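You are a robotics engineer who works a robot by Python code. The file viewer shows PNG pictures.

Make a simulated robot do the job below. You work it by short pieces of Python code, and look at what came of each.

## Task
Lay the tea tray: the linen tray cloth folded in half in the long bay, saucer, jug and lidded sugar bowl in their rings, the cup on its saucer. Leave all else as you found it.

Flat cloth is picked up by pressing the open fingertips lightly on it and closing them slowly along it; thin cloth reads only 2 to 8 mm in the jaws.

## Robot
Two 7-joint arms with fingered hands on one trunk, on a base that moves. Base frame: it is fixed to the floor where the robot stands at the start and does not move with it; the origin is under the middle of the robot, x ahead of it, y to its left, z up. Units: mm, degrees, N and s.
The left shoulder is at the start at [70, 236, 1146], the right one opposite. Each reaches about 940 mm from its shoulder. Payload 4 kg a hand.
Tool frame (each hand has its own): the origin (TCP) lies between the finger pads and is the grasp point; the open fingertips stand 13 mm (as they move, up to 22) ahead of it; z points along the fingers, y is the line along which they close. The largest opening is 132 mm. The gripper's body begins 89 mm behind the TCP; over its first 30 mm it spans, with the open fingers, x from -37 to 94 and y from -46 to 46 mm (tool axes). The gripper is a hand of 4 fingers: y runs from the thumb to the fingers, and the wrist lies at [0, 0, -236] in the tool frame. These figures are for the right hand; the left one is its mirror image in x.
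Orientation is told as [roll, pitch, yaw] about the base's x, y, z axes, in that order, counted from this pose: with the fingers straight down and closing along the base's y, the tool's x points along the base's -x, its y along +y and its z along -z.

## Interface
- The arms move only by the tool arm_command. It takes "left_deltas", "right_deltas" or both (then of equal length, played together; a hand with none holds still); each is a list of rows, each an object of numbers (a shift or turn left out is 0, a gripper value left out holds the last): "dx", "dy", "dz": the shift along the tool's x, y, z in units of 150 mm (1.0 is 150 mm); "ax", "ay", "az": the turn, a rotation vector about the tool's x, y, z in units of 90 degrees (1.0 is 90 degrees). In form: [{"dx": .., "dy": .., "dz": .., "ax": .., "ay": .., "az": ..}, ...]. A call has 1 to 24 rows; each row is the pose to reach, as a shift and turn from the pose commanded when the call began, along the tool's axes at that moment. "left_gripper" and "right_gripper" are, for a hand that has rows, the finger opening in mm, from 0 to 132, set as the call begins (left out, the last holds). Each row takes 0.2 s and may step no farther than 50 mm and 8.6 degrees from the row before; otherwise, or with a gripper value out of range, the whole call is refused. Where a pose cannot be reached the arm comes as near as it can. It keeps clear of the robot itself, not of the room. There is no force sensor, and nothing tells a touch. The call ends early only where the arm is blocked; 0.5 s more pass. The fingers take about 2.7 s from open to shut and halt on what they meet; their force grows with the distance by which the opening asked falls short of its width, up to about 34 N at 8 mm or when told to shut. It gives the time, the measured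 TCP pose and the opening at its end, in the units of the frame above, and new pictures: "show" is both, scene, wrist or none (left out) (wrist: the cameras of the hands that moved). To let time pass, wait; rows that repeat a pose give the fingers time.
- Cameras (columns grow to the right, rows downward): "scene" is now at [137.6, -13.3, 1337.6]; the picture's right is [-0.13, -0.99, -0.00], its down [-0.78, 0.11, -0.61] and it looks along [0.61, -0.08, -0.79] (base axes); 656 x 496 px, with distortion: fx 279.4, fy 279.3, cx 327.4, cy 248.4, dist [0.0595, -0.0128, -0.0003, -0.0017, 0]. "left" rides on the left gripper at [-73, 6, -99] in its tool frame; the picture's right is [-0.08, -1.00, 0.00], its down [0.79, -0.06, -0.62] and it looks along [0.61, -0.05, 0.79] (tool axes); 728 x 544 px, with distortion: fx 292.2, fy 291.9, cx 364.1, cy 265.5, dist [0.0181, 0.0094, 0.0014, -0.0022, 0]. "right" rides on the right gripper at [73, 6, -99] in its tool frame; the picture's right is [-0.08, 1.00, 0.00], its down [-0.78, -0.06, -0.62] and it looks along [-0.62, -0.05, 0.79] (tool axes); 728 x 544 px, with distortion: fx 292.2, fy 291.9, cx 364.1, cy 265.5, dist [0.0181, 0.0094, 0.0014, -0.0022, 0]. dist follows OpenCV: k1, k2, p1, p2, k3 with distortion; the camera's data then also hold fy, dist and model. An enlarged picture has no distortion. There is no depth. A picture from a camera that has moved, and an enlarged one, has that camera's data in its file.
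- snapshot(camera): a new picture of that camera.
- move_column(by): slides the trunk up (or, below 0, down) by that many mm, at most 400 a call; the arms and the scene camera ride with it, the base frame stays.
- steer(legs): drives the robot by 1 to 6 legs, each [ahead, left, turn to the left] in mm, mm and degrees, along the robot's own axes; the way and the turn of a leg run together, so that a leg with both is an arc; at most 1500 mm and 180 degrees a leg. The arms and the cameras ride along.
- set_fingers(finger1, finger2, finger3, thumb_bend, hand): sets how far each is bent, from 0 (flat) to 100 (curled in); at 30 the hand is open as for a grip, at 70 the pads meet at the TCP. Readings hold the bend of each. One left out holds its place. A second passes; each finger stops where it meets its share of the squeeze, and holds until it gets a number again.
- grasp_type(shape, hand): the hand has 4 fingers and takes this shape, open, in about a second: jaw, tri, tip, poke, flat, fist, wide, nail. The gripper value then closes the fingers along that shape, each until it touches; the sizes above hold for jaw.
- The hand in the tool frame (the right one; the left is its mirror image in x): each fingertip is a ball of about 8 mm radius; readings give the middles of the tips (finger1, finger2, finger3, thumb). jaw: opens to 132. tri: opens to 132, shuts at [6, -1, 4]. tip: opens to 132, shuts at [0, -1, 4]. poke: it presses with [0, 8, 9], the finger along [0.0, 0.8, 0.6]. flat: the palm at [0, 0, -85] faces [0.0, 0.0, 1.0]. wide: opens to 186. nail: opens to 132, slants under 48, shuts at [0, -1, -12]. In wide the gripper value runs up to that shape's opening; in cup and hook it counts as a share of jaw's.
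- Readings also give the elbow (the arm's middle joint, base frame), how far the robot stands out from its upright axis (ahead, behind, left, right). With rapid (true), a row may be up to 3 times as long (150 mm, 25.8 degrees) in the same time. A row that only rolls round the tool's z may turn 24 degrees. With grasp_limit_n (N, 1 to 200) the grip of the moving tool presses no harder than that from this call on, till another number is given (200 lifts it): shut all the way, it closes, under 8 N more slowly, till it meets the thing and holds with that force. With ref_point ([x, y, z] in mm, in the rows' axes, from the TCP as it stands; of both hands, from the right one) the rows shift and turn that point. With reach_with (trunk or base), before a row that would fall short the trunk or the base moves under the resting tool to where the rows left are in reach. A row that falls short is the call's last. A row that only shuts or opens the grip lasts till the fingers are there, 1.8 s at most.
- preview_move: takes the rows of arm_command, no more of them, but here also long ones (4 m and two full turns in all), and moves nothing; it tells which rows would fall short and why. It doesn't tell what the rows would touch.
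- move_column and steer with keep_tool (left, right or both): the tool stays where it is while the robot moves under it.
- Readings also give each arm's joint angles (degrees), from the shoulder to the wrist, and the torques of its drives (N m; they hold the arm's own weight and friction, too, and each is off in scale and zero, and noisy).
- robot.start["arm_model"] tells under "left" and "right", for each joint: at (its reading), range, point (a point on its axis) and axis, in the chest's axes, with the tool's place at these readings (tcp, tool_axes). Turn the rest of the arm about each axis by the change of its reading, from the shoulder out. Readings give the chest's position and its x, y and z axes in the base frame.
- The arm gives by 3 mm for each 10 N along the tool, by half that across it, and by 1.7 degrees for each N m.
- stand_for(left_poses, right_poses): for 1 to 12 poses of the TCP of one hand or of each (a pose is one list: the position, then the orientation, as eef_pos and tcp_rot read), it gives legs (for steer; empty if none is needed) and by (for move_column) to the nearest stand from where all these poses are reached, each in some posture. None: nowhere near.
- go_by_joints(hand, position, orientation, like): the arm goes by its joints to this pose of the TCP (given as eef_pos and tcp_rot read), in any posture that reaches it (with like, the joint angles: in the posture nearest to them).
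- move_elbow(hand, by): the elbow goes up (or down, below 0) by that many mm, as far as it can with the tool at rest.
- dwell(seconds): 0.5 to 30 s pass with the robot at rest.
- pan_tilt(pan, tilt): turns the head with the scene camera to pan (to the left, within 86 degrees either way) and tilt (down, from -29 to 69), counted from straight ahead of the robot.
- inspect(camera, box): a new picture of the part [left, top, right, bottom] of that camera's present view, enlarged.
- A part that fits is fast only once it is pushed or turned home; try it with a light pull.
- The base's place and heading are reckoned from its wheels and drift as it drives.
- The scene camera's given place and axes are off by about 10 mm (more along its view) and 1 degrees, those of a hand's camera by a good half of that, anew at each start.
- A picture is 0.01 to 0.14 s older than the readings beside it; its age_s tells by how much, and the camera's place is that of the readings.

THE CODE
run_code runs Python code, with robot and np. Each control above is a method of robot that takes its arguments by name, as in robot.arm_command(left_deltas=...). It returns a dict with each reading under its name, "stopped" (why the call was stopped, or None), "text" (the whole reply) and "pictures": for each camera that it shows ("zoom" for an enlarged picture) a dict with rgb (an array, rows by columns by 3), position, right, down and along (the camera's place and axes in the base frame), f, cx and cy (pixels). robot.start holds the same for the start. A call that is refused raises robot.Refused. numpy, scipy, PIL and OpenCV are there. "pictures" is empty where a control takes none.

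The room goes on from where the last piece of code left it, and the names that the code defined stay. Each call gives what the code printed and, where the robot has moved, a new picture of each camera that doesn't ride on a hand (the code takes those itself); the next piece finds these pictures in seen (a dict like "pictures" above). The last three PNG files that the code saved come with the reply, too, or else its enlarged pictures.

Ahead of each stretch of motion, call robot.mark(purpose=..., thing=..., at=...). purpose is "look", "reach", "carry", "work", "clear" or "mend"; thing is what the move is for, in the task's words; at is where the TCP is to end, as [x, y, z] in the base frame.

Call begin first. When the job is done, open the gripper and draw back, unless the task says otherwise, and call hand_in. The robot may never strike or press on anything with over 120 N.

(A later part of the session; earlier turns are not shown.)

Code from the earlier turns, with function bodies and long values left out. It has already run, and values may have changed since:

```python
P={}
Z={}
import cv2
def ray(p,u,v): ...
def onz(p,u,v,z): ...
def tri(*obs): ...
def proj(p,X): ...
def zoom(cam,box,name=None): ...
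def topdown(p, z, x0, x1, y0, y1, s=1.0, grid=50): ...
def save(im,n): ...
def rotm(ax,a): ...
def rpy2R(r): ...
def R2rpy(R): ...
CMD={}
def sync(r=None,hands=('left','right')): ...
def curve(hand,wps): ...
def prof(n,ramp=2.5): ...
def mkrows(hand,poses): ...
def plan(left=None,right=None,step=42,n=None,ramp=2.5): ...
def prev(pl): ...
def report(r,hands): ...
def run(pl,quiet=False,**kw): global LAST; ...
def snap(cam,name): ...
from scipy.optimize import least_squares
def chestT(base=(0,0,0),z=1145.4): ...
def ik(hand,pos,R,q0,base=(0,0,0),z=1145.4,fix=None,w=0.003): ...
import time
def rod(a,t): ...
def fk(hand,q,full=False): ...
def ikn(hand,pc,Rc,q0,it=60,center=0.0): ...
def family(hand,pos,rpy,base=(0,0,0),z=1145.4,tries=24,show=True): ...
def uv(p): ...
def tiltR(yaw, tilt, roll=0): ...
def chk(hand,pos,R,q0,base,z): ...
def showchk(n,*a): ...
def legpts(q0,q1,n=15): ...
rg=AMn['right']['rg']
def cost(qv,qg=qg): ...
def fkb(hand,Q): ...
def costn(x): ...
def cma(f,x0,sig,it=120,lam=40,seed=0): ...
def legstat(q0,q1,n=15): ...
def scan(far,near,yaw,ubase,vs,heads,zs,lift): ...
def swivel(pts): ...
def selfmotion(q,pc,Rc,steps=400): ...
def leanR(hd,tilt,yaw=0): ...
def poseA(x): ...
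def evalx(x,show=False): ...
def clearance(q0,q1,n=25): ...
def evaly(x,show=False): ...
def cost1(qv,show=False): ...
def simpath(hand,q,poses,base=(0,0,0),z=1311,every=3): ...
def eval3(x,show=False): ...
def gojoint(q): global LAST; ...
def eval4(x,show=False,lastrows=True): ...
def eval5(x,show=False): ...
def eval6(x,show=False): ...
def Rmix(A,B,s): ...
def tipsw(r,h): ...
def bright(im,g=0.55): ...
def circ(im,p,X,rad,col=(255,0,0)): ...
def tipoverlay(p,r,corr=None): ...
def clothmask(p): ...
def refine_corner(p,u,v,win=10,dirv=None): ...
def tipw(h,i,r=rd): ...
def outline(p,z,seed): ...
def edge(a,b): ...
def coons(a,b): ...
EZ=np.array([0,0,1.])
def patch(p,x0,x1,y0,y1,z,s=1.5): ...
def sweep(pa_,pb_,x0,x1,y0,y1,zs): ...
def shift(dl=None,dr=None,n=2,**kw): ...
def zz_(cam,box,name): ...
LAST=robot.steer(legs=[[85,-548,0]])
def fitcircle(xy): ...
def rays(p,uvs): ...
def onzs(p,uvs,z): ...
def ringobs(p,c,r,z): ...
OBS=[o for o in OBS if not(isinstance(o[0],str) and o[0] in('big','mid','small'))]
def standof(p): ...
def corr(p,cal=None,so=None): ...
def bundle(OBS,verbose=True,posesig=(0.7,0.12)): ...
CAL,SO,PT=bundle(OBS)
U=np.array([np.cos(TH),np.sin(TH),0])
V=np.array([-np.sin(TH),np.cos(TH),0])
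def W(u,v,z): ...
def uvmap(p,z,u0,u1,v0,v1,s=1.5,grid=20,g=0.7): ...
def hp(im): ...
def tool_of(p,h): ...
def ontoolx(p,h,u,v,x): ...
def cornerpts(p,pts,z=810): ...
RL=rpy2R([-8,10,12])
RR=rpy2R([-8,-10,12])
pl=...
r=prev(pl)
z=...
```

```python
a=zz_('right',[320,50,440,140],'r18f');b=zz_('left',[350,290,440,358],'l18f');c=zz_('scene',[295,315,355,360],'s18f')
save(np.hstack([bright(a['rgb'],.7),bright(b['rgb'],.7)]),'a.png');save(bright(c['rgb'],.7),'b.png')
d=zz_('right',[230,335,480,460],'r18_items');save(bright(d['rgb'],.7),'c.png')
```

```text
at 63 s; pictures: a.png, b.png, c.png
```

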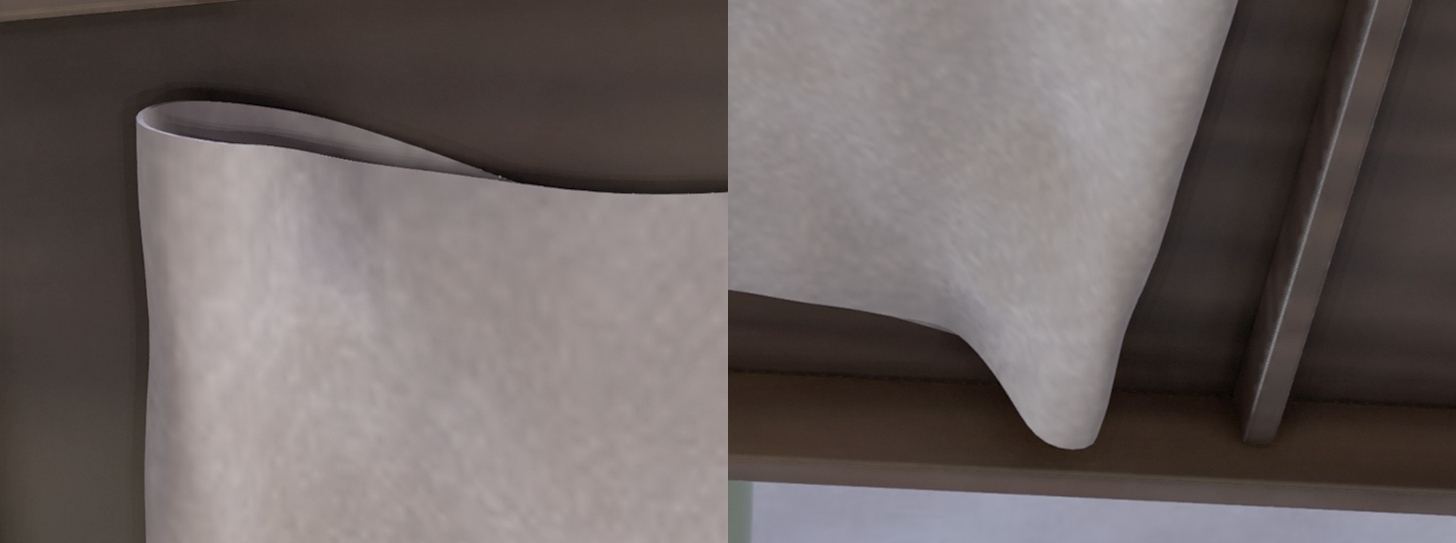

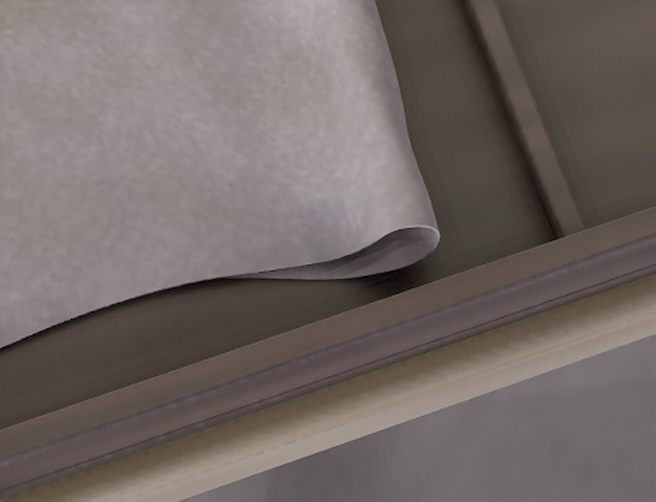

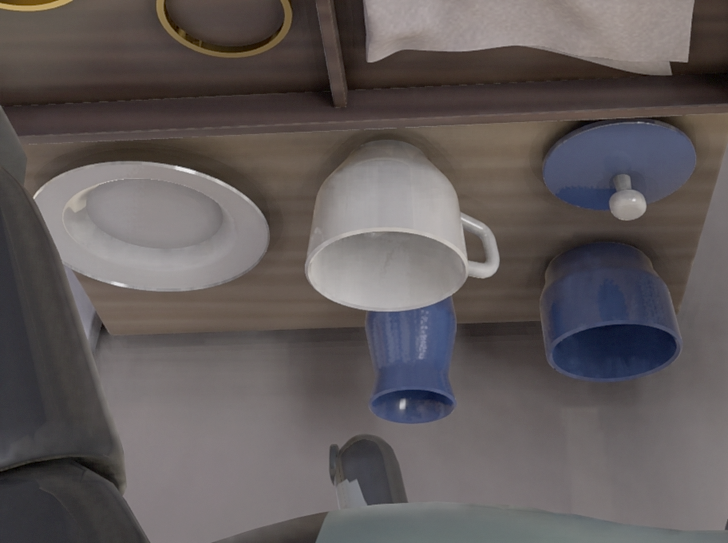

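```python
X,e=tri((corr(Z['r18f']),185,140),(corr(Z['l18f']),346,449),(corr(Z['s18f']),412,227));print('loop top',uv(X),X[2],e)
def circpts(c,r,n=72):
    t=np.linspace(0,2*np.pi,n,endpoint=False);return np.array(c)+r*np.c_[np.cos(t),np.sin(t),0*t]
def drawc(im,p,c,r,col=(255,0,0)):
    cv2.polylines(im,[np.round(proj(p,circpts(c,r))*8).astype(np.int32)],True,col,1,cv2.LINE_AA,3)
def fitrim(obs,x0):
    """obs: [(picture,[(u,v),..])] points on one level circle; x0=(x,y,z,r)"""
    def f(x):
        out=[]
        for p,pts in obs:
            q=corr(p);C=proj(q,circpts(x[:3],x[3],720));sc=np.linalg.norm(x[:3]-q['position'])/q['f']
            A=C;B=np.roll(C,-1,0)
            for a in pts:
                d=np.linalg.norm(C-a,axis=1);i=d.argmin();t=B[i]-C[i-1];t/=np.linalg.norm(t);out.append(sc*((a[0]-C[i][0])*t[1]-(a[1]-C[i][1])*t[0]))
        return np.array(out)
    s=least_squares(f,np.array(x0,float),diff_step=1e-4);return s.x,np.abs(s.fun).max()
save(bright(Z['s11_items']['rgb'],.7),'a.png');save(bright(Z['l11_items']['rgb'],.7),'b.png')
```

```text
loop top [ 331.5 -688.4] 832.3310158270656 [0.5, 0.3, 0.6]
at 63 s; pictures: a.png, b.png
```

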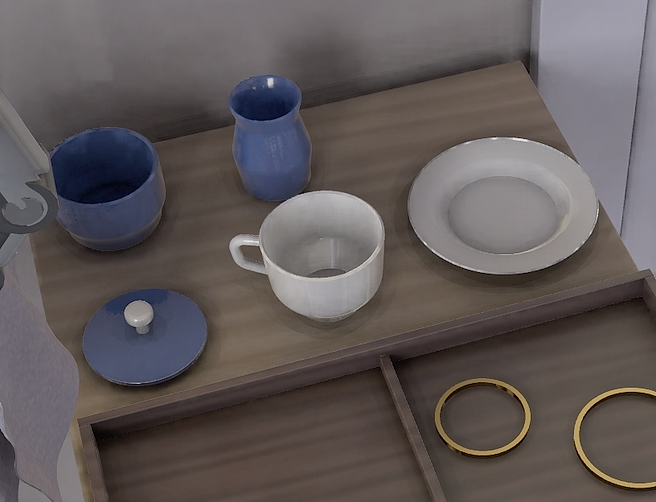

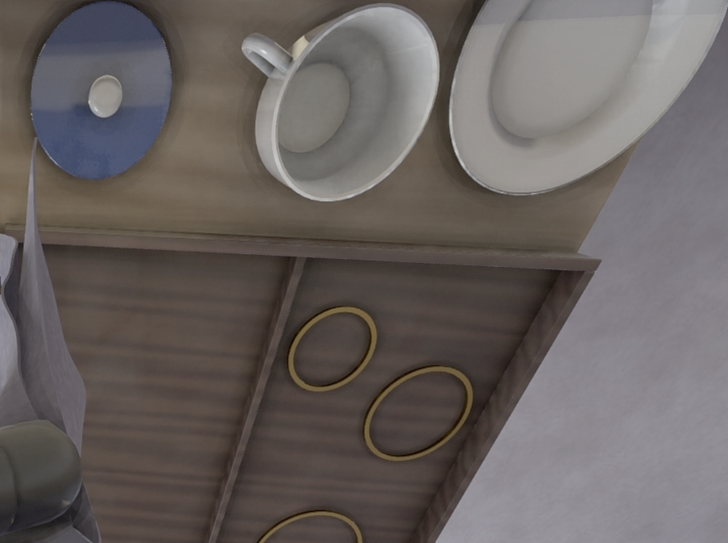

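```python
def refit(views,x0,win=(6,4,3),arc=None,fixz=None,pol=None):
    """edge-based fit of a level circle (x,y,z,r) in several pictures"""
    x=np.array(x0,float);G=[]
    for p in views: G.append(cv2.GaussianBlur(bright(p['rgb'],.7).astype(np.float32),(0,0),1.0))
    for w in win:
        obs=[]
        for p,g in zip(views,G):
            q=corr(p);C=proj(q,circpts(x[:3],x[3],72));Cn=proj(q,circpts(x[:3],x[3]+1,72))
            T=np.roll(C,-1,0)-np.roll(C,1,0);N=np.c_[T[:,1],-T[:,0]];N/=np.linalg.norm(N,axis=1)[:,None];N*=np.sign(((Cn-C)*N).sum(1))[:,None]
            s=np.arange(-w-1,w+1.01,0.5);S=(C[:,None]+N[:,None]*s[None,:,None]).astype(np.float32)
            I=cv2.remap(g,S[...,0],S[...,1],cv2.INTER_LINEAR);D=np.linalg.norm(I[:,4:]-I[:,:-4],axis=2)
            ok=(S[...,0].min(1)>2)&(S[...,1].min(1)>2)&(S[...,0].max(1)<g.shape[1]-3)&(S[...,1].max(1)<g.shape[0]-3)&(D.max(1)>14)
            j=D.argmax(1);E=C+N*s[2:-2][j][:,None];sc=np.linalg.norm(x[:3]-q['position'])/q['f']
            obs.append((q,E,N,ok,sc))
        def f(y):
            return np.concatenate([(((proj(q,circpts(y[:3],y[3],72))-E)*N).sum(1)*sc)[ok] for q,E,N,ok,sc in obs]+[[0 if fixz is None else 20*(y[2]-fixz)]])
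        s=least_squares(f,x,loss='cauchy',f_scale=0.4);x=s.x
    return x,np.median(np.abs(s.fun)),len(s.fun)
IT={}
si,ri,li=Z['s11_items'],Z['r18_items'],Z['l11_items']
x,e=fitrim([(si,[(408,203),(455,146),(500,137),(585,172),(599,206),(548,267),(500,274),(420,236)]),(ri,[(268,232),(200,172),(130,161),(40,193),(120,286),(170,290),(230,279)]),(li,[(449,110),(480,10),(485,186),(520,195),(620,155),(720,45)])],[900,-668,820,64]);print(x,e);IT['saucer']=x
x,e=fitrim([(si,[(259,234),(320,190),(384,234),(320,281)]),(ri,[(305,268),(380,228),(468,268),(390,311)]),(li,[(273,135),(325,201),(438,70),(385,4)])],[845,-540,865,39]);print(x,e);IT['cup']=x
x,e=fitrim([(si,[(229,98),(265,74),(301,97),(265,122)]),(ri,[(370,405),(410,388),(455,405),(412,422)]),(Z['r1_items'],[(368,417),(405,397),(446,417),(407,438)])],[960,-510,880,22]);print(x,e);IT['jug']=x
x,e=fitrim([(si,[(105,126),(160,163),(100,204)]),(ri,[(546,350),(612,321),(682,348),(614,381)]),(Z['r1_items'],[(526,355),(588,317),(650,350),(588,387)])],[920,-405,860,39]);print(x,e);IT['bowl']=x
x,e=fitrim([(si,[(82,337),(145,288),(208,332),(145,384)]),(ri,[(543,165),(620,120),(696,160),(590,208)]),(li,[(31,98),(105,0),(171,80),(95,179)])],[823,-424,810,39]);print(x,e);IT['lid']=x
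for n in IT:
    x,e,k=refit([si,ri,Z['r1_items'],Z['s2_iron']]+([li] if n in('saucer','cup','lid') else []),IT[n],win=(4,3,2));print(n,x,round(e,2),k,'uv',uv(x));IT[n]=x
ims=[]
for p in(si,ri):
    im=bright(p['rgb'],.7).copy()
    for n,x in IT.items(): drawc(im,corr(p),x[:3],x[3])
    ims.append(im)
save(ims[0],'a.png');save(ims[1],'b.png')
```

```text
[ 906.  -672.   816.1   67.1] 5.419711350521766
[ 847.5 -545.4  860.5   39.9] 0.5255216552686146
[ 967.9 -514.6  874.3   24.3] 1.0254565698381684
[ 942.4 -399.9  850.    39.1] 1.9443181519258574
[ 822.5 -424.6  807.8   40.4] 0.8007484965256962
saucer [ 905.  -670.5  816.8   66.2] 0.62 306 uv [ 746.5 -843.4]
cup [ 847.6 -545.3  862.3   38.8] 0.57 360 uv [ 716.3 -709. ]
jug [ 968.5 -515.1  874.5   23.4] 0.51 284 uv [ 840.8 -704.5]
bowl [ 941.  -400.3  850.2   35.5] 0.36 284 uv [ 837.7 -586.5]
lid [ 822.4 -424.4  808.5   40.2] 0.34 312 uv [ 716.7 -585.4]
at 63 s; pictures: a.png, b.png
```

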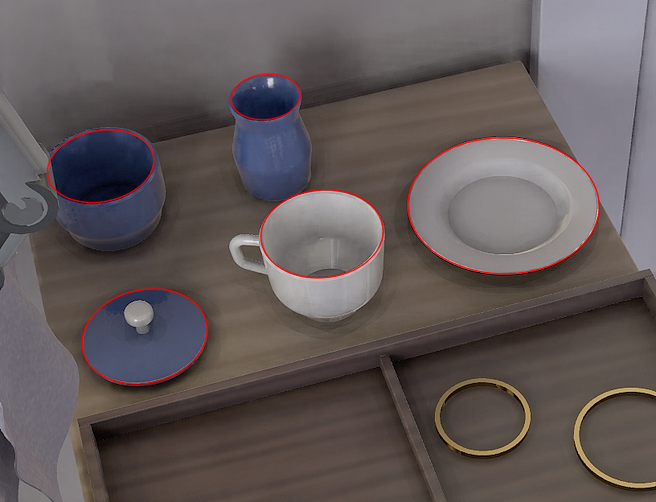

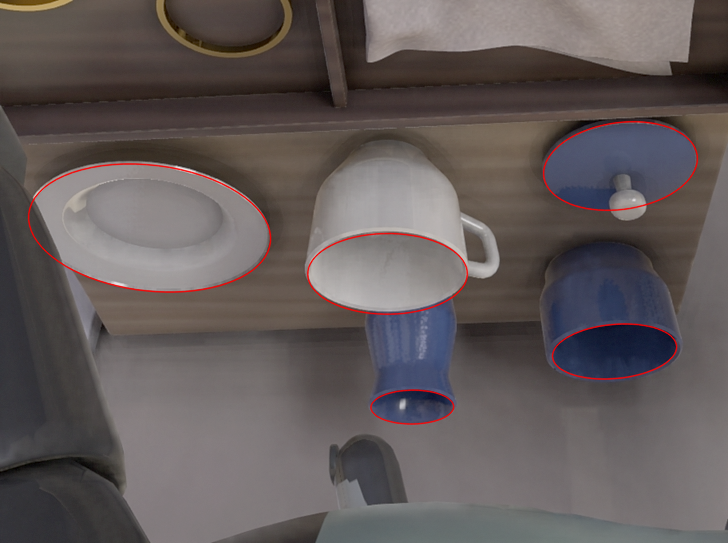

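```python
for n,a in [('leg nl',(306,413)),('leg nr',(367,388)),('board foot',(219,431))]:
    X=onz(corr(P['scene18']),*a,0);print(n,X,uv(X))
save(np.hstack([uvmap(corr(P['right12']),0,100,600,-1000,-100,0.8,50),uvmap(corr(P['right12']),230,100,600,-1000,-100,0.8,50)]),'a.png')
KEY={'saucer':(746,-843,812),'ring':(402,-815,820),'ringhi':(402,-815,930),'jug':(841,-704,850),'jughi':(841,-704,950),'bowl':(838,-586,833),'bowlhi':(838,-586,930),'mid':(536,-853,840)}
def standeval(ub,vb,hd,z,tilt=0,show=False,yaws={}):
    b=W(ub,vb,0);base=(b[0],b[1],hd);ms=[]
    for n,k in KEY.items():
        tl=tilt if n[:3] in('jug','bow') else 0
        c,Rb=chestT(base,z);q,e,pts=ikn('right',Rb.T@(W(*k)-c),Rb.T@tiltR(yaws.get(n,25),tl),[95,45,-118,80,-62,5,50],it=22,center=20)
        m=np.minimum(q-rg[:,0],rg[:,1]-q);m[3]=min(rg[3,1]-q[3],(q[3]-15)*0.7);mm=m.min() if e<3 else -e/10;ms.append(mm)
        if show: print('  ',n,round(e),np.round(q),round(mm),np.round(Rb@pts[3]+c))
    return min(ms)
t=time.time();out=[]
for hd in(30,38,46):
  for vb in(-380,-440,-500,-560):
    for z in(1160,1220,1280):
        ub={-380:45,-440:30,-500:18,-560:15}[vb]
        out.append((standeval(ub,vb,hd,z),ub,vb,hd,z))
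out.sort(reverse=True);print(np.round(out[:8],1),time.time()-t)
standeval(*out[0][1:],show=True)
```

```text
leg nl [ 433.7 -484.5    0. ] [ 324.  -563.8]
leg nr [ 500.9 -787.7    0. ] [ 326.9 -874.3]
board foot [417.6 -95.6   0. ] [ 388.8 -180. ]
[[   6.2   30.  -440.    46.  1280. ]
 [   4.1   45.  -380.    46.  1280. ]
 [   2.1   30.  -440.    46.  1220. ]
 [   1.7   45.  -380.    38.  1280. ]
 [   1.5   30.  -440.    38.  1280. ]
 [   1.5   45.  -380.    38.  1220. ]
 [   0.2   18.  -500.    46.  1280. ]
 [  -1.6   30.  -440.    38.  1220. ]] 6.325515270233154
   saucer 0 [  78.   78. -113.   54.  -60.   17.    2.] 24 [ 646. -697. 1249.]
   ring 0 [  62.  124. -116.  128.  -40.  -14.   14.] 16 [ 449. -859. 1349.]
   ringhi 0 [ 56. 138. -93. 138. -53.  -2.  19.] 6 [ 385. -855. 1413.]
   jug 0 [  83.   50. -124.   28.  -65.   32.    7.] 9 [ 684. -538. 1236.]
   jughi 0 [ 101.   55. -130.   38.  -75.   28.    5.] 9 [ 685. -566. 1303.]
   bowl 0 [  84.   44. -121.   35.  -64.   25.   20.] 14 [ 682. -497. 1237.]
   bowlhi 0 [  99.   48. -127.   47.  -72.   25.   21.] 12 [ 686. -524. 1304.]
   mid 0 [  70.  114. -105.  107.  -56.   -1.   12.] 28 [ 500. -843. 1312.]
at 63 s; pictures: a.png
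```

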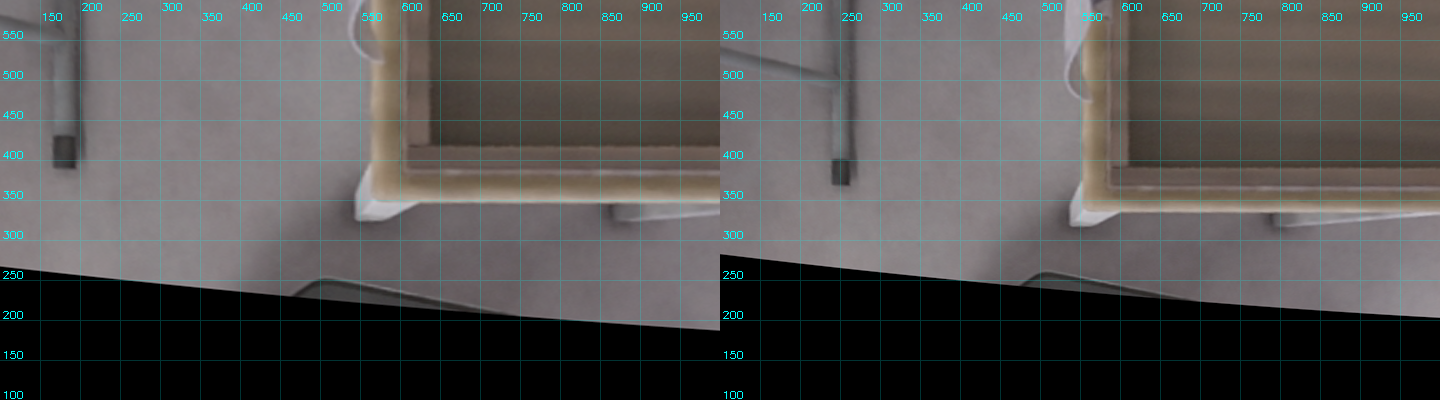

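```python
def standeval(ub,vb,hd,z,tilt=20,show=False):
    b=W(ub,vb,0);base=(b[0],b[1],hd);ms=[]
    K=[('saucer',(746,-843,820),-33,0),('saucerhi',(746,-843,920),-33,0),('ring',(402,-815,828),-33,0),('ringhi',(402,-815,930),-55,0),('jug',(841,-704,845),15,tilt),('jughi',(841,-704,950),15,tilt),('bowl',(838,-586,835),25,tilt),('bowlhi',(838,-586,930),25,tilt),('mid',(536,-853,845),25,tilt),('midhi',(536,-853,930),25,tilt),('lid',(717,-585,832),25,0),('cup',(716,-709,850),-65,0)]
    for n,k,yw,tl in K:
        c,Rb=chestT(base,z);q,e,pts=ikn('right',Rb.T@(W(*k)-c),Rb.T@tiltR(yw,tl),[92,40,-118,75,-60,5,50],it=22,center=20)
        m=np.minimum(q-rg[:,0],rg[:,1]-q);m[3]=min(rg[3,1]-q[3],(q[3]-18)*0.7);m[1]=min(m[1],(88-q[1])*0.8);mm=m.min() if e<3 else -e/10;ms.append(mm)
        if show: print('  ',n,round(e),np.round(q),round(mm),np.round(Rb@pts[3]+c))
    return min(ms)
t=time.time();out=[]
for hd in(20,26,32,38):
  for vb,ub in((-500,12),(-560,10),(-620,12),(-680,25)):
    for z in(1230,1270,1311):
        out.append((standeval(ub,vb,hd,z),ub,vb,hd,z))
out.sort(reverse=True);print(np.round(out[:10],1),time.time()-t)
standeval(*out[0][1:],show=True)
z=zz_('left',[290,400,530,544],'l18h');save(bright(z['rgb'],.6),'a.png')
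```

```text
[[  -0.4   10.  -560.    26.  1270. ]
 [  -0.7   12.  -620.    26.  1230. ]
 [  -0.8   12.  -500.    20.  1230. ]
 [  -0.8   10.  -560.    26.  1230. ]
 [  -1.    25.  -680.    32.  1311. ]
 [  -1.4   12.  -620.    32.  1270. ]
 [  -1.6   12.  -620.    26.  1270. ]
 [  -1.6   10.  -560.    20.  1230. ]
 [  -1.7   12.  -500.    20.  1270. ]
 [  -1.9   12.  -620.    32.  1311. ]] 12.168144464492798
   saucer 0 [  85.   32. -121.   37.  -65.   23.   70.] 13 [ 638. -737. 1226.]
   saucerhi 0 [  99.   37. -127.   49.  -70.   26.   74.] 14 [ 637. -764. 1300.]
   ring 0 [  86.   76. -115.  131.  -68.  -19.  110.] 10 [ 536. -974. 1250.]
   ringhi 0 [ 115.   79. -124.  141.  -80.   -4.  141.] 3 [ 520. -988. 1294.]
   jug 0 [  84.   24. -111.   39.  -53.    4.   33.] 15 [ 635. -686. 1224.]
   jughi 0 [  96.   28. -115.   50.  -60.    7.   37.] 22 [ 640. -708. 1295.]
   bowl 0 [  81.    6. -116.   20.  -52.   13.   27.] 2 [ 602. -581. 1201.]
   bowlhi 0 [  92.   13. -115.   38.  -58.   10.   32.] 14 [ 625. -622. 1273.]
   mid 0 [  82.   85. -109.  121.  -49.  -24.   28.] 3 [  496. -1008.  1253.]
   midhi 0 [  98.   89. -108.  127.  -66.  -18.   36.] 0 [  480. -1019.  1267.]
   lid 0 [  88.   10. -123.   43.  -65.   22.   39.] 17 [ 619. -606. 1241.]
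   cup 0 [  91.   29. -120.   58.  -66.   16.  123.] 18 [ 641. -717. 1264.]
at 63 s; pictures: a.png
```

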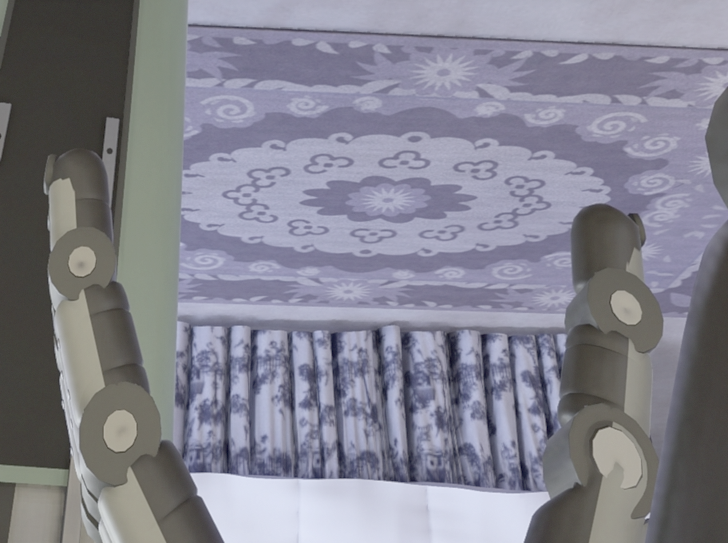

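```python
def ontool(p,h,u,v,x,r):
    o,d=ray(corr(p),u,v);t=np.array(r[h+'_eef_pos']);R=rpy2R(r[h+'_tcp_rot']);o=R.T@(o-t);d=R.T@d;return o+d*(x-o[0])/d[0]
print('finger3 joints',ontool(Z['l18h'],'right',82,261,-32,LAST),ontool(Z['l18h'],'right',119,431,-33,LAST),'tip',ontool(Z['l18h'],'right',77,177,-23,LAST),'thumb',ontool(Z['l18h'],'right',626,307,-10,LAST),ontool(Z['l18h'],'right',618,456,-11,LAST),'tip',ontool(Z['l18h'],'right',603,238,0,LAST))
sync()
RR=rpy2R([-8,0,12]);tipM=np.array([0,74,5.])
def at_tip(u,v,z): return W(u,v,z)-RR@tipM
robot.mark(purpose='work',thing='linen tray cloth',at=[float(a) for a in at_tip(362,-695,817.5)])
pr=plan(right=[(at_tip(363,-680,875),RR),(at_tip(362,-686,843),RR)],n=9,ramp=2)['right']
pr+=[(at_tip(362,-686-9*s,843-25.7*s),RR) for s in(0.35,0.65,0.88,1,1)]
pl=plan(left=[(W(560,-610,1075),tiltR(12,0)),(W(400,-400,1120),tiltR(5,0))],n=len(pr));pl['right']=pr
r=prev(pl)
if 'short' not in r['text']:
    run(pl)
    print([np.round(np.r_[uv(t),t[2]],1) for t in tipsw(LAST,'right')])
    for c in ['right','left','scene']: snap(c,c+'19')
    save(bright(P['right19']['rgb'],.7),'a.png')
    z=zz_('scene',[200,200,400,390],'s19');save(bright(z['rgb'],.7),'b.png')
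```

```text
finger3 joints [-32.   70.7 -18.8] [-33.   59.3 -50.7] tip [-23.   74.9   4.1] thumb [-10.  -69.2 -18.4] [-11.  -55.7 -48.9] tip [  0.  -73.6   1.9]
every row is in reach
left fingertips at the last pose, as now bent (base frame): [[490.0, -233.0, 1114.0], [467.0, -235.0, 1115.0], [444.0, -237.0, 1115.0], [480.0, -384.0, 1116.0]]
right fingertips at the last pose, as now bent (base frame): [[475.0, -611.0, 817.0], [497.0, -606.0, 817.0], [520.0, -602.0, 817.0], [528.0, -751.0, 840.0]]
left pos [ 475.7 -307.3 1119. ] err [ 1.5  1.2 -1. ] rot [-0.3, 0.1, 4.8] open 131.6 bend [30.0, 30.0, 30.0, 30.0]
   tips [[-23.1, 74.6, 6.7], [-1.0, 74.4, 4.7], [24.0, 73.9, 4.6], [-0.2, -76.3, 4.5]] 
   q [138.6, 50.7, -122.1, 135.1, -74.4, 25.6, -96.2] tq [12.17, -6.17, 6.3, -3.61, -0.04, -0.02, -0.1] elbow [325.3, -59.4, 1480.7]
right pos [ 511.8 -677.8  833.5] err [-1.4 -1.8  0.9] rot [-8.2, 0.3, 11.9] open 131.8 bend [30.0, 30.0, 30.0, 30.0]
   tips [[23.5, 73.8, 5.2], [0.0, 74.8, 5.4], [-22.7, 73.8, 4.8], [0.0, -75.8, 3.9]] 
   q [92.4, 17.9, -126.3, 108.9, -63.5, -10.5, 77.6] tq [18.78, 0.29, 6.34, -0.02, -0.35, 0.21, 0.19] elbow [499.4, -862.6, 1304.8]
   t 66.3 chest [92.2, -548.2, 1310.4] base [85.7, -547.2, 0.5] stopped None
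[array([ 336.8, -696.8,  818. ]), array([ 360.3, -695.8,  817.5]), array([ 383. , -696.7,  818.1]), array([ 360.3, -844.7,  840.5])]
at 66 s; pictures: scene, a.png, b.png
```

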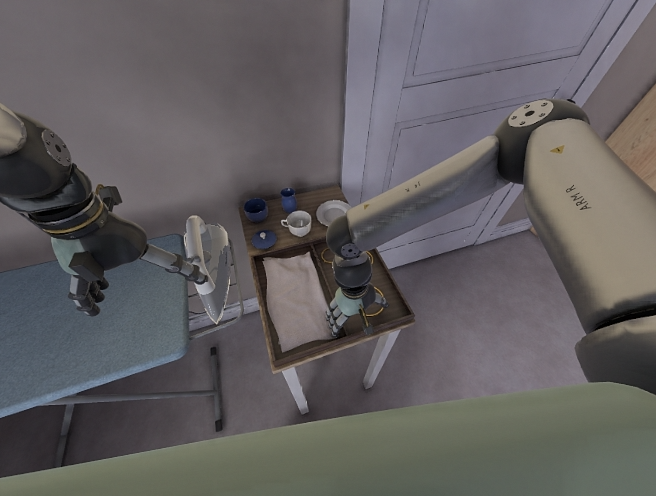

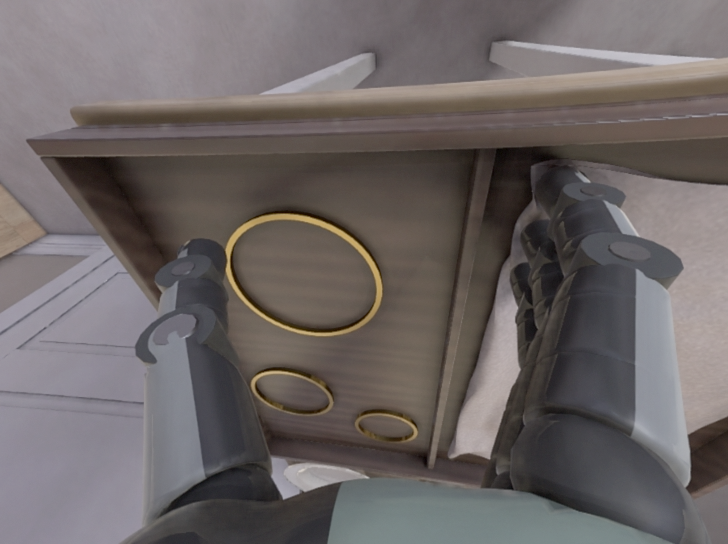

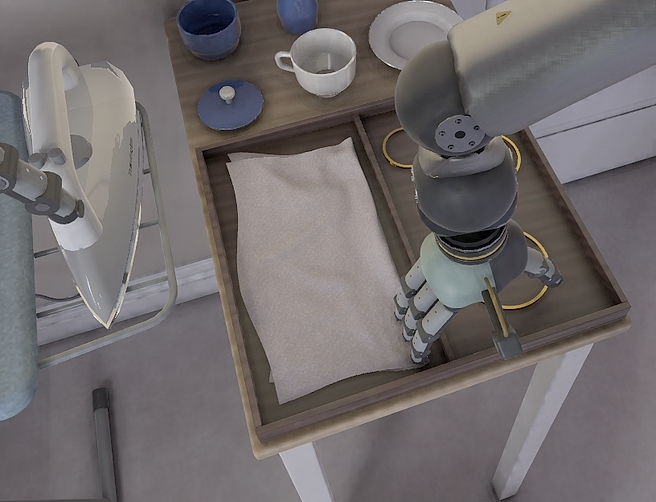

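```python
robot.mark(purpose='reach',thing='saucer',at=[float(a) for a in W(746,-843,820)])
pl=plan(right=[(CMD['right'][0]+EZ*40+U*4,RR),(W(580,-825,975),tiltR(-8,0))],step=36)
r=prev(pl)
if 'short' not in r['text']:
    run(pl)
    for c in ['right','scene']: snap(c,c+'20')
    save(bright(P['right20']['rgb'],.7),'a.png')
    z=zz_('scene',[200,200,400,390],'s20');save(bright(z['rgb'],.7),'b.png')
    c=zz_('scene',[295,315,355,360],'s20f');save(np.hstack([bright(c['rgb'],.7),uvmap(corr(z),811,300,680,-780,-500,502/380)[:502]]),'c.png')
```

```text
every row is in reach
right fingertips at the last pose, as now bent (base frame): [[725.0, -611.0, 970.0], [748.0, -614.0, 970.0], [770.0, -618.0, 970.0], [727.0, -763.0, 972.0]]
right pos [ 737.8 -687.1  974.6] err [-0.5 -0.1 -0.4] rot [-0.3, 0.0, -7.6] open 131.8 bend [30.0, 30.0, 30.0, 30.0]
   tips [[23.5, 73.8, 5.2], [0.0, 74.8, 5.4], [-22.7, 73.8, 4.8], [0.0, -75.8, 3.9]] 
   q [101.5, 14.1, -119.7, 65.2, -69.9, 21.0, 60.1] tq [25.4, 0.74, 6.64, -3.18, 0.23, 0.18, 0.2] elbow [501.9, -839.0, 1365.7]
   t 69.0 chest [92.8, -547.7, 1312.5] base [85.7, -547.2, 0.5] stopped None
at 69 s; pictures: scene, a.png, b.png, c.png
```

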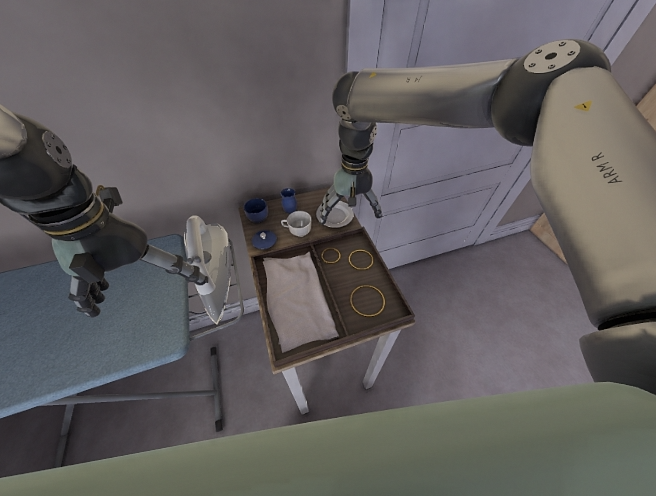

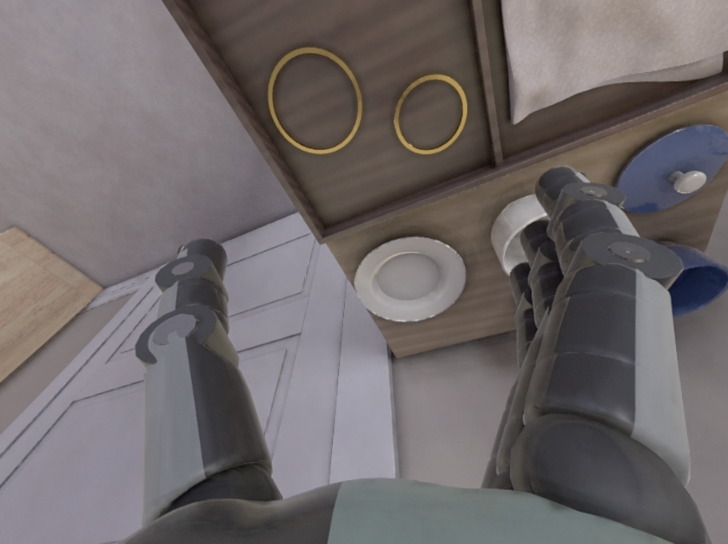

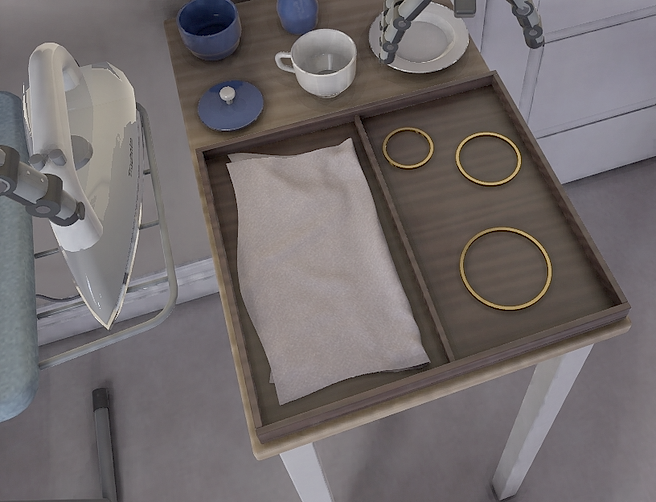

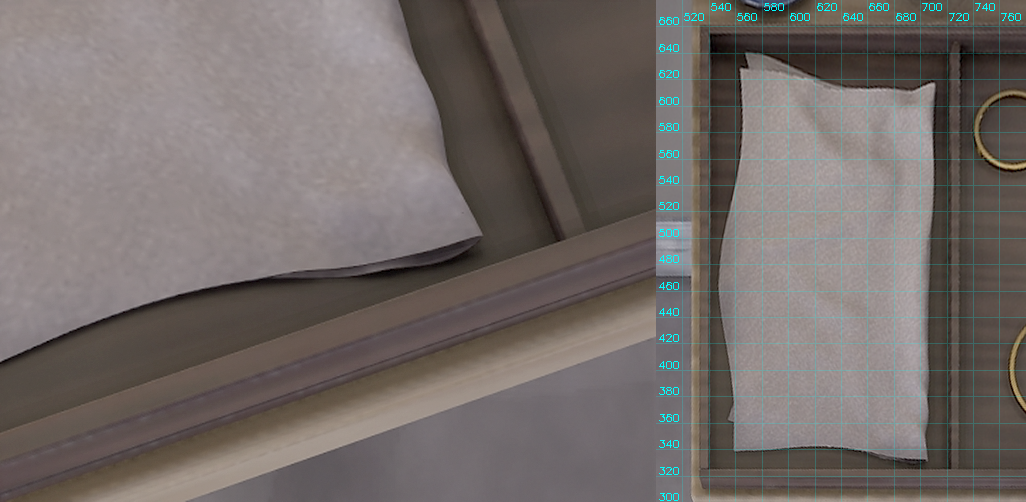

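```python
print(standeval(10,-575,28,1311,25,True));
zz_('right',[255,30,480,165],'r20_rings');zz_('right',[335,215,490,335],'r20_saucer')
robot.mark(purpose='reach',thing='saucer',at=[float(a) for a in W(746,-843,820)])
LAST=robot.steer(legs=[[38,-22,27.5]],keep_tool='right');sync();report(LAST,['left','right']);print(uv(np.array(LAST['robot x, y, heading'])))
for c in ['right','left','scene']: snap(c,c+'21')
save(bright(np.hstack([P['right21']['rgb'],P['left21']['rgb']]),.7),'a.png')
```

```text
saucer 0 [  79.   32. -118.   34.  -62.   22.   70.] 11 [ 643. -735. 1240.]
   saucerhi 0 [  94.   39. -124.   50.  -68.   22.   76.] 16 [ 648. -774. 1317.]
   ring 0 [  76.   74. -113.  127.  -62.  -24.  109.] 11 [ 557. -967. 1270.]
   ringhi 0 [ 102.   79. -120.  139.  -76.  -12.  141.] 5 [ 543. -985. 1316.]
   jug 0 [  79.   29. -108.   47.  -45.   -6.   35.] 20 [ 642. -716. 1241.]
   jughi 0 [  91.   34. -111.   59.  -54.   -5.   40.] 29 [ 650. -743. 1309.]
   bowl 0 [  77.   14. -109.   33.  -45.   -1.   29.] 11 [ 621. -627. 1224.]
   bowlhi 0 [  88.   21. -110.   49.  -52.   -2.   35.] 22 [ 642. -660. 1290.]
   mid 0 [  71.   86. -110.  121.  -31.  -31.   21.] 2 [  506. -1014.  1284.]
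   midhi 0 [  87.   92. -108.  129.  -51.  -27.   30.] -3 [  480. -1033.  1301.]
   lid 0 [  82.    9. -121.   36.  -63.   21.   37.] 13 [ 616. -598. 1249.]
   cup 0 [  86.   30. -116.   55.  -64.   13.  122.] 20 [ 648. -717. 1275.]
-3.2129468193772257
left pos [ 356.4 -167.3 1120. ] err [0. 0. 0.] rot [-0.2, -0.2, 33.2] open 131.6 bend [30.0, 30.0, 30.0, 30.0]
   tips [[-23.1, 74.6, 6.7], [-1.0, 74.4, 4.7], [24.0, 73.9, 4.6], [-0.2, -76.3, 4.5]] 
   q [139.0, 50.4, -123.0, 135.2, -73.7, 25.4, -95.9] tq [11.69, -5.68, 6.36, -3.58, 0.08, -0.13, -0.19] elbow [107.9, -19.3, 1483.0]
right pos [ 740.5 -680.2  974.5] err [0. 0. 0.] rot [-0.3, 0.1, -7.0] open 131.8 bend [30.0, 30.0, 30.0, 30.0]
   tips [[23.5, 73.8, 5.2], [0.0, 74.8, 5.4], [-22.7, 73.8, 4.8], [0.0, -75.8, 3.9]] 
   q [111.4, 64.2, -122.6, 106.5, -75.1, 4.9, 76.2] tq [15.79, -4.63, 8.15, -1.55, 0.12, 0.25, 0.1] elbow [599.4, -913.9, 1358.6]
   t 73.5 chest [134.3, -559.9, 1312.9] base [131.1, -558.8, 28.9] stopped None
[  12.6 -573.8]
at 74 s; pictures: scene, a.png
```

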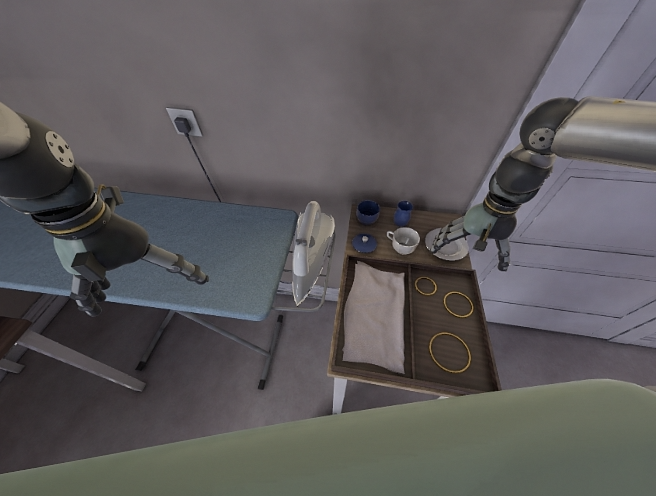

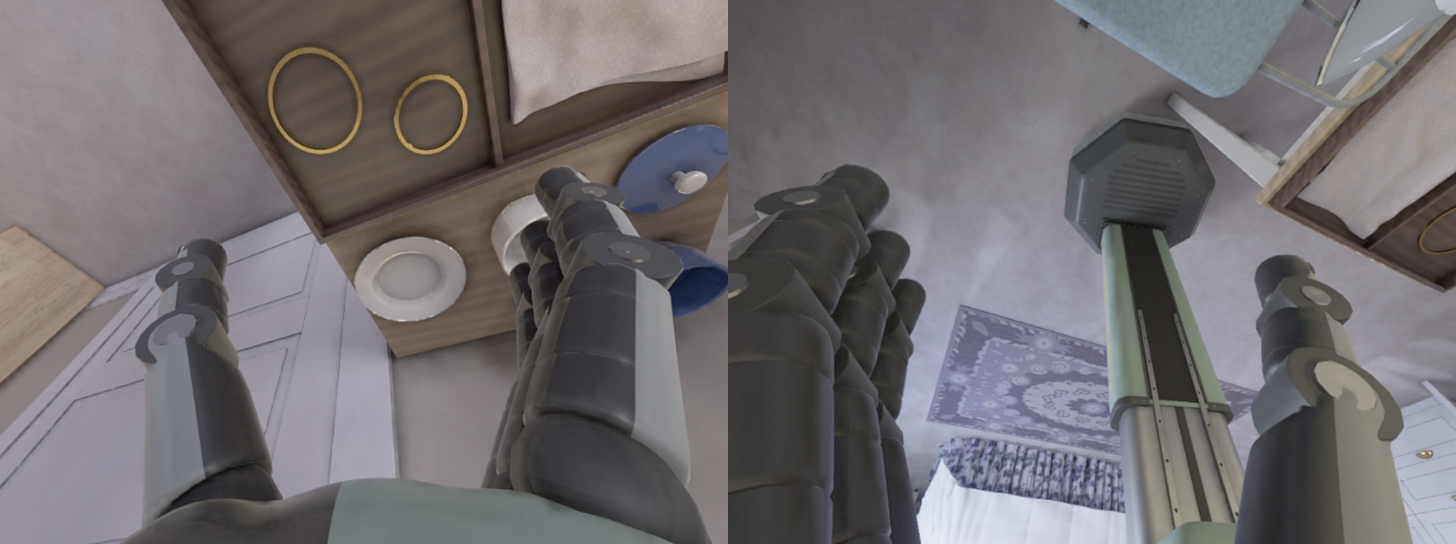

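```python
zz_('right',[255,30,480,165],'r21_rings');zz_('right',[335,215,490,335],'r21_saucer');zz_('scene',[400,265,490,380],'s21_rings');zz_('scene',[340,190,480,270],'s21_items');zz_('scene',[320,240,510,400],'s21')
SO1=dict(SO)
# first guess of the drift from the resting hand
a=P['right20']['rd'];b=P['right21']['rd'];dth=b['right_tcp_rot'][2]-a['right_tcp_rot'][2];piv=np.array([650,-600,0.])
d=np.array(b['right_eef_pos'])-(rod(EZ,np.radians(dth))@(np.array(a['right_eef_pos'])-piv)+piv)
SO={2:np.zeros(3),1:np.array([d[0],d[1],dth]),0:SO1[0]+[d[0],d[1],dth]};REF=2
def mv1(X): return rod(EZ,np.radians(SO[1][2]))@(np.array(X[:3])-piv)+piv+[SO[1][0],SO[1][1],0]
RR_={'big':46,'mid':36,'small':28}
for nm,p in [('r20',Z['r20_rings']),('r21',Z['r21_rings']),('s21',Z['s21_rings']),('r19',P['right19']),('r18',P['right18']),('l18',P['left18']),('r14',P['right14']),('r12',P['right12'])]:
    for n in RR_:
        o=ringobs(p,mv1(PT[n])[:2],RR_[n],811.5)
        if o and o[2]>=35:
            print(nm,n,o[0],round(o[1],1),o[2]);OBS.append((n,p,o[3][0],o[3][1],max(0.35,p['f']/1200)))
OBS+=[('tfr',P['right21'],320,244,1.2),('tfr',P['right20'],320,244,1.2),('tabfr',P['right21'],396,358,1.2),('tnr',P['right19'],26,139,1.2),('tnr',P['right18'],16,58,1),('tnl',P['right18'],591,12,1),('tnl',P['left21'],539,202,1)][:6]
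PT1=PT;IT1=dict(IT)
t=time.time();CAL,SO,PT=bundle(OBS);print(time.time()-t)
save(bright(Z['s21']['rgb'],.7),'a.png');save(bright(Z['r21_saucer']['rgb'],.7),'b.png')
```

```text
r20 mid [ 701.7 -718.3] 35.9 36
r20 small [ 727.6 -627.5] 27.9 35
r21 mid [ 704.1 -718.7] 35.9 36
s21 big [ 564.9 -708.8] 45.9 36
s21 mid [ 705.2 -716.6] 36.0 36
s21 small [ 731.2 -625.8] 28.0 36
r19 big [ 563.6 -710.4] 45.8 36
r18 big [ 563.1 -709.4] 45.7 36
r18 small [ 728.3 -627. ] 27.7 36
l18 mid [ 702.  -717.2] 36.1 36
l18 small [ 728.1 -626. ] 28.1 36
r12 big [ 565.3 -709.7] 45.9 36
r12 mid [ 705.5 -717.8] 35.9 35
left [0.89, -4.92, 15.25, 0.09, 0.12, -0.07] sd [0.73, 0.58, 0.87, 0.17, 0.15, 0.14]
right [-4.41, 2.94, -4.54, -0.08, 0.02, -0.29] sd [0.57, 0.55, 0.85, 0.1, 0.1, 0.1]
scene [5.5, 7.71, -18.74, 0.21, -0.26, 0.09] sd [1.97, 2.05, 1.27, 0.16, 0.14, 0.1]
{0: [0.75, 1.13, 0.81], 1: [2.04, 5.99, 0.64], 2: [-0.0, -0.0, 0.0]}
big [ 563.9 -709.3  811.7] [1.1 1.2 1.1] uv [ 404.8 -810.7]
cfl [673.2 309.5 885.3] [4.4 1.8 1.6] uv [722.7 163.4]
cfr [734.8  15.  881.3] [3.2 1.5 1.1] uv [ 722.  -137.5]
cnl [389.1 265.7 879. ] [4.2 2.3 2.4] uv [435.7 179.4]
cnr [449.4 -30.9 881. ] [3.1 1.8 1. ] uv [ 433.3 -123.3]
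divf [ 777.4 -568.5  819.7] [1.4 1.5 2.2] uv [ 642.8 -717.2]
knob [ 821.7 -417.   830.9] [2.5 1.5 1.7] uv [ 717.5 -578.1]
mid [ 703.6 -717.2  812.2] [1.1 1.  1.1] uv [ 539.9 -847.3]
small [ 729.6 -626.4  812.1] [1.1 1.  1. ] uv [ 584.1 -763.9]
tabfr [1079.5 -698.2  798.8] [4.1 2.1 2.5] uv [ 911.5 -906.6]
tfl [ 746.  -381.1  825.6] [1.8 1.3 1.4] uv [ 650.9 -527.3]
tfr [ 825.2 -747.4  826.9] [1.3 1.3 1.3] uv [ 652.5 -902. ]
tnl [ 418.6 -454.   826.3] [1.6 1.7 1.5] uv [ 315.5 -530.8]
tnr [ 499.  -819.8  825.9] [1.2 1.6 1.4] uv [ 318.5 -905.4]
rms 0.5375037896932696
  big tnl scene (144, 474) [-0.5 -3.1]
13.364133358001709
at 74 s; pictures: a.png, b.png
```

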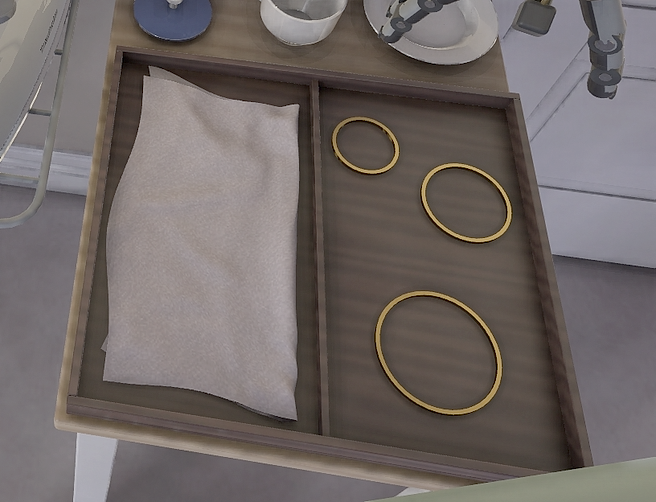

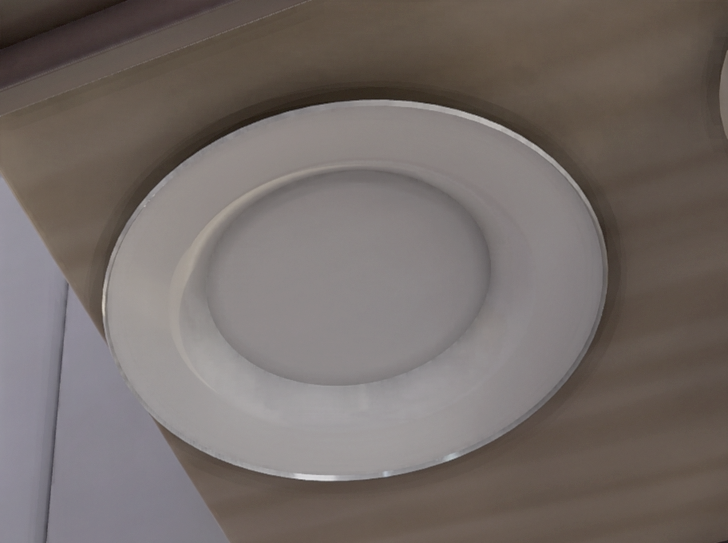

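```python
TH=np.radians(12.6);U=np.array([np.cos(TH),np.sin(TH),0]);V=np.array([-np.sin(TH),np.cos(TH),0])
IT={n:np.r_[mv1(x),x[3]] for n,x in IT1.items()}
x,e,k=refit([Z['r21_saucer'],Z['r20_saucer'],Z['s11_items'],Z['r18_items'],Z['l11_items']],IT['saucer'],win=(8,5,3));print(x,e,k,uv(x));IT['saucer']=x
x2,e,k=refit([Z['r21_saucer']],x,win=(6,4,3),fixz=x[2]);print(x2,e)
x3,e,k=refit([Z['r21_saucer'],Z['s11_items'],Z['r18_items'],Z['l11_items']],np.r_[x[:2],803,34],win=(12,8,4));print('well',x3,e)
for n in ['cup','jug','bowl','lid']:
    y,e,k=refit([Z['s11_items'],Z['r18_items'],Z['s21_items'],Z['r1_items']],IT[n],win=(4,3,2));IT[n]=y;print(n,y,round(e,2),uv(y))
for n in ['big','mid','small','tfl','tfr','tnl','tnr','divf']: print(n,uv(PT[n]))
im=bright(Z['r21_saucer']['rgb'],.7).copy();drawc(im,corr(Z['r21_saucer']),x[:3],x[3]);drawc(im,corr(Z['r21_saucer']),x3[:3],x3[3],(0,255,0));save(im,'a.png')
z=zz_('scene',[415,215,480,270],'s21_s');save(bright(z['rgb'],.7),'b.png')
```

```text
[ 908.  -662.8  815.4   66.7] 0.3980833321399459 299 [ 741.6 -845. ]
[ 907.9 -663.1  815.4   66.6] 0.13304129421645453
well [ 908.5 -662.2  804.1   38.8] 0.4275410254660934
cup [ 850.3 -537.   860.7   38.8] 0.34 [ 712.7 -709.5]
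jug [ 968.5 -505.5  874.8   23.5] 0.35 [ 834.9 -704.6]
bowl [ 939.9 -391.2  850.4   35.5] 0.38 [ 831.9 -586.8]
lid [ 822.2 -416.7  808.9   40.2] 0.33 [ 711.5 -586. ]
big [ 395.6 -815.3]
mid [ 530.2 -853.4]
small [ 575.3 -770.5]
tfl [ 644.9 -534.6]
tfr [ 642.3 -909.4]
tnl [ 309.5 -534.4]
tnr [ 308.2 -909. ]
divf [ 634.7 -724.4]
at 74 s; pictures: a.png, b.png
```

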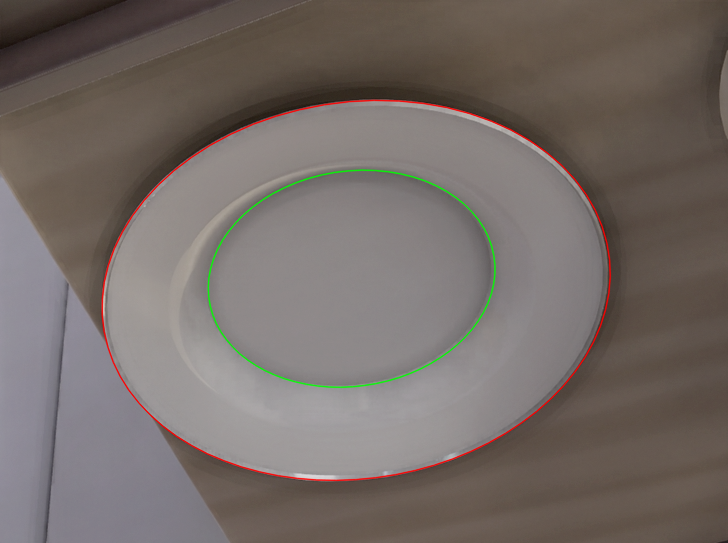

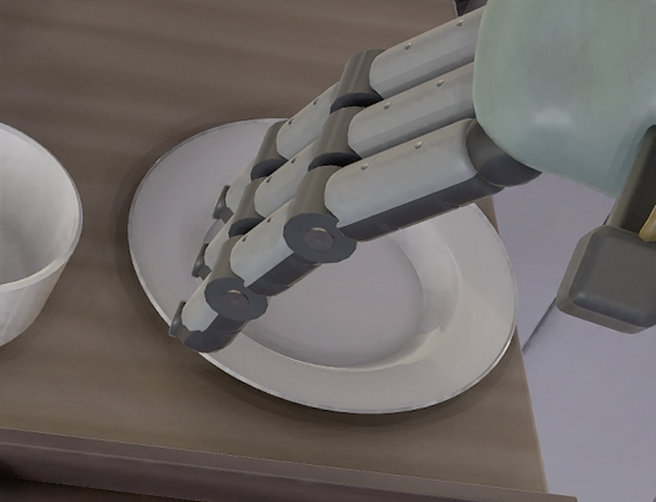

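```python
robot.mark(purpose='reach',thing='saucer',at=[908,-663,816])
LAST=robot.grasp_type(shape='wide',hand='right');report(LAST,['right'])
Rs=tiltR(-32,0);SC=np.array([908,-663,0.])+Rs[:,1]*0.7
pl=plan(right=[(SC+EZ*925-U*45,tiltR(-27,0)),(SC+EZ*862,Rs)],step=34)
r=prev(pl)
prev({'right':pl['right']+[(SC+EZ*816,Rs)]})
if 'short' not in r['text']:
    run(pl,right_gripper=158)
    for c in ['right','scene']: snap(c,c+'22')
    save(bright(P['right22']['rgb'],.7),'a.png')
    z=zz_('scene',[380,170,500,290],'s22');save(bright(z['rgb'],.7),'b.png')
```

```text
right pos [ 740.8 -680.1  974.4] err [ 0.3  0.1 -0.1] rot [-0.3, 0.1, -7.0] open 183.3 bend [5.0, 3.0, 2.0, 0.0]
   tips [[22.9, 99.6, -11.7], [0.5, 101.7, -12.1], [-23.1, 102.1, -11.7], [-0.3, -100.6, -15.2]] 
   q [111.4, 64.2, -122.6, 106.5, -75.1, 4.9, 76.2] tq [15.81, -4.73, 7.91, -1.49, 0.18, 0.21, 0.19] elbow [599.4, -913.9, 1358.6]
   t 74.4 chest [134.6, -559.7, 1312.9] base [131.0, -558.8, 28.9] stopped None
every row is in reach
right fingertips at the last pose, as now bent (base frame): [[941.0, -565.0, 874.0], [961.0, -576.0, 875.0], [981.0, -587.0, 875.0], [854.0, -747.0, 878.0]]
every row is in reach
right fingertips at the last pose, as now bent (base frame): [[941.0, -565.0, 828.0], [961.0, -576.0, 829.0], [981.0, -587.0, 829.0], [854.0, -747.0, 832.0]]
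right pos [ 908.7 -662.   862.2] err [0.3 0.4 0.2] rot [0.3, -0.3, -32.0] open 159.3 bend [18.0, 18.0, 18.0, 7.0]
   tips [[23.3, 88.0, -2.7], [-0.3, 87.2, -3.2], [-23.4, 87.0, -2.6], [0.1, -87.9, -5.0]] 
   q [88.7, 37.9, -124.4, 48.3, -61.1, 21.5, 77.2] tq [23.59, 0.76, 5.18, -3.35, 0.2, 0.12, 0.17] elbow [648.6, -762.3, 1288.6]
   t 77.3 chest [134.7, -559.6, 1310.2] base [131.0, -558.8, 28.9] stopped None
at 77 s; pictures: scene, a.png, b.png
```

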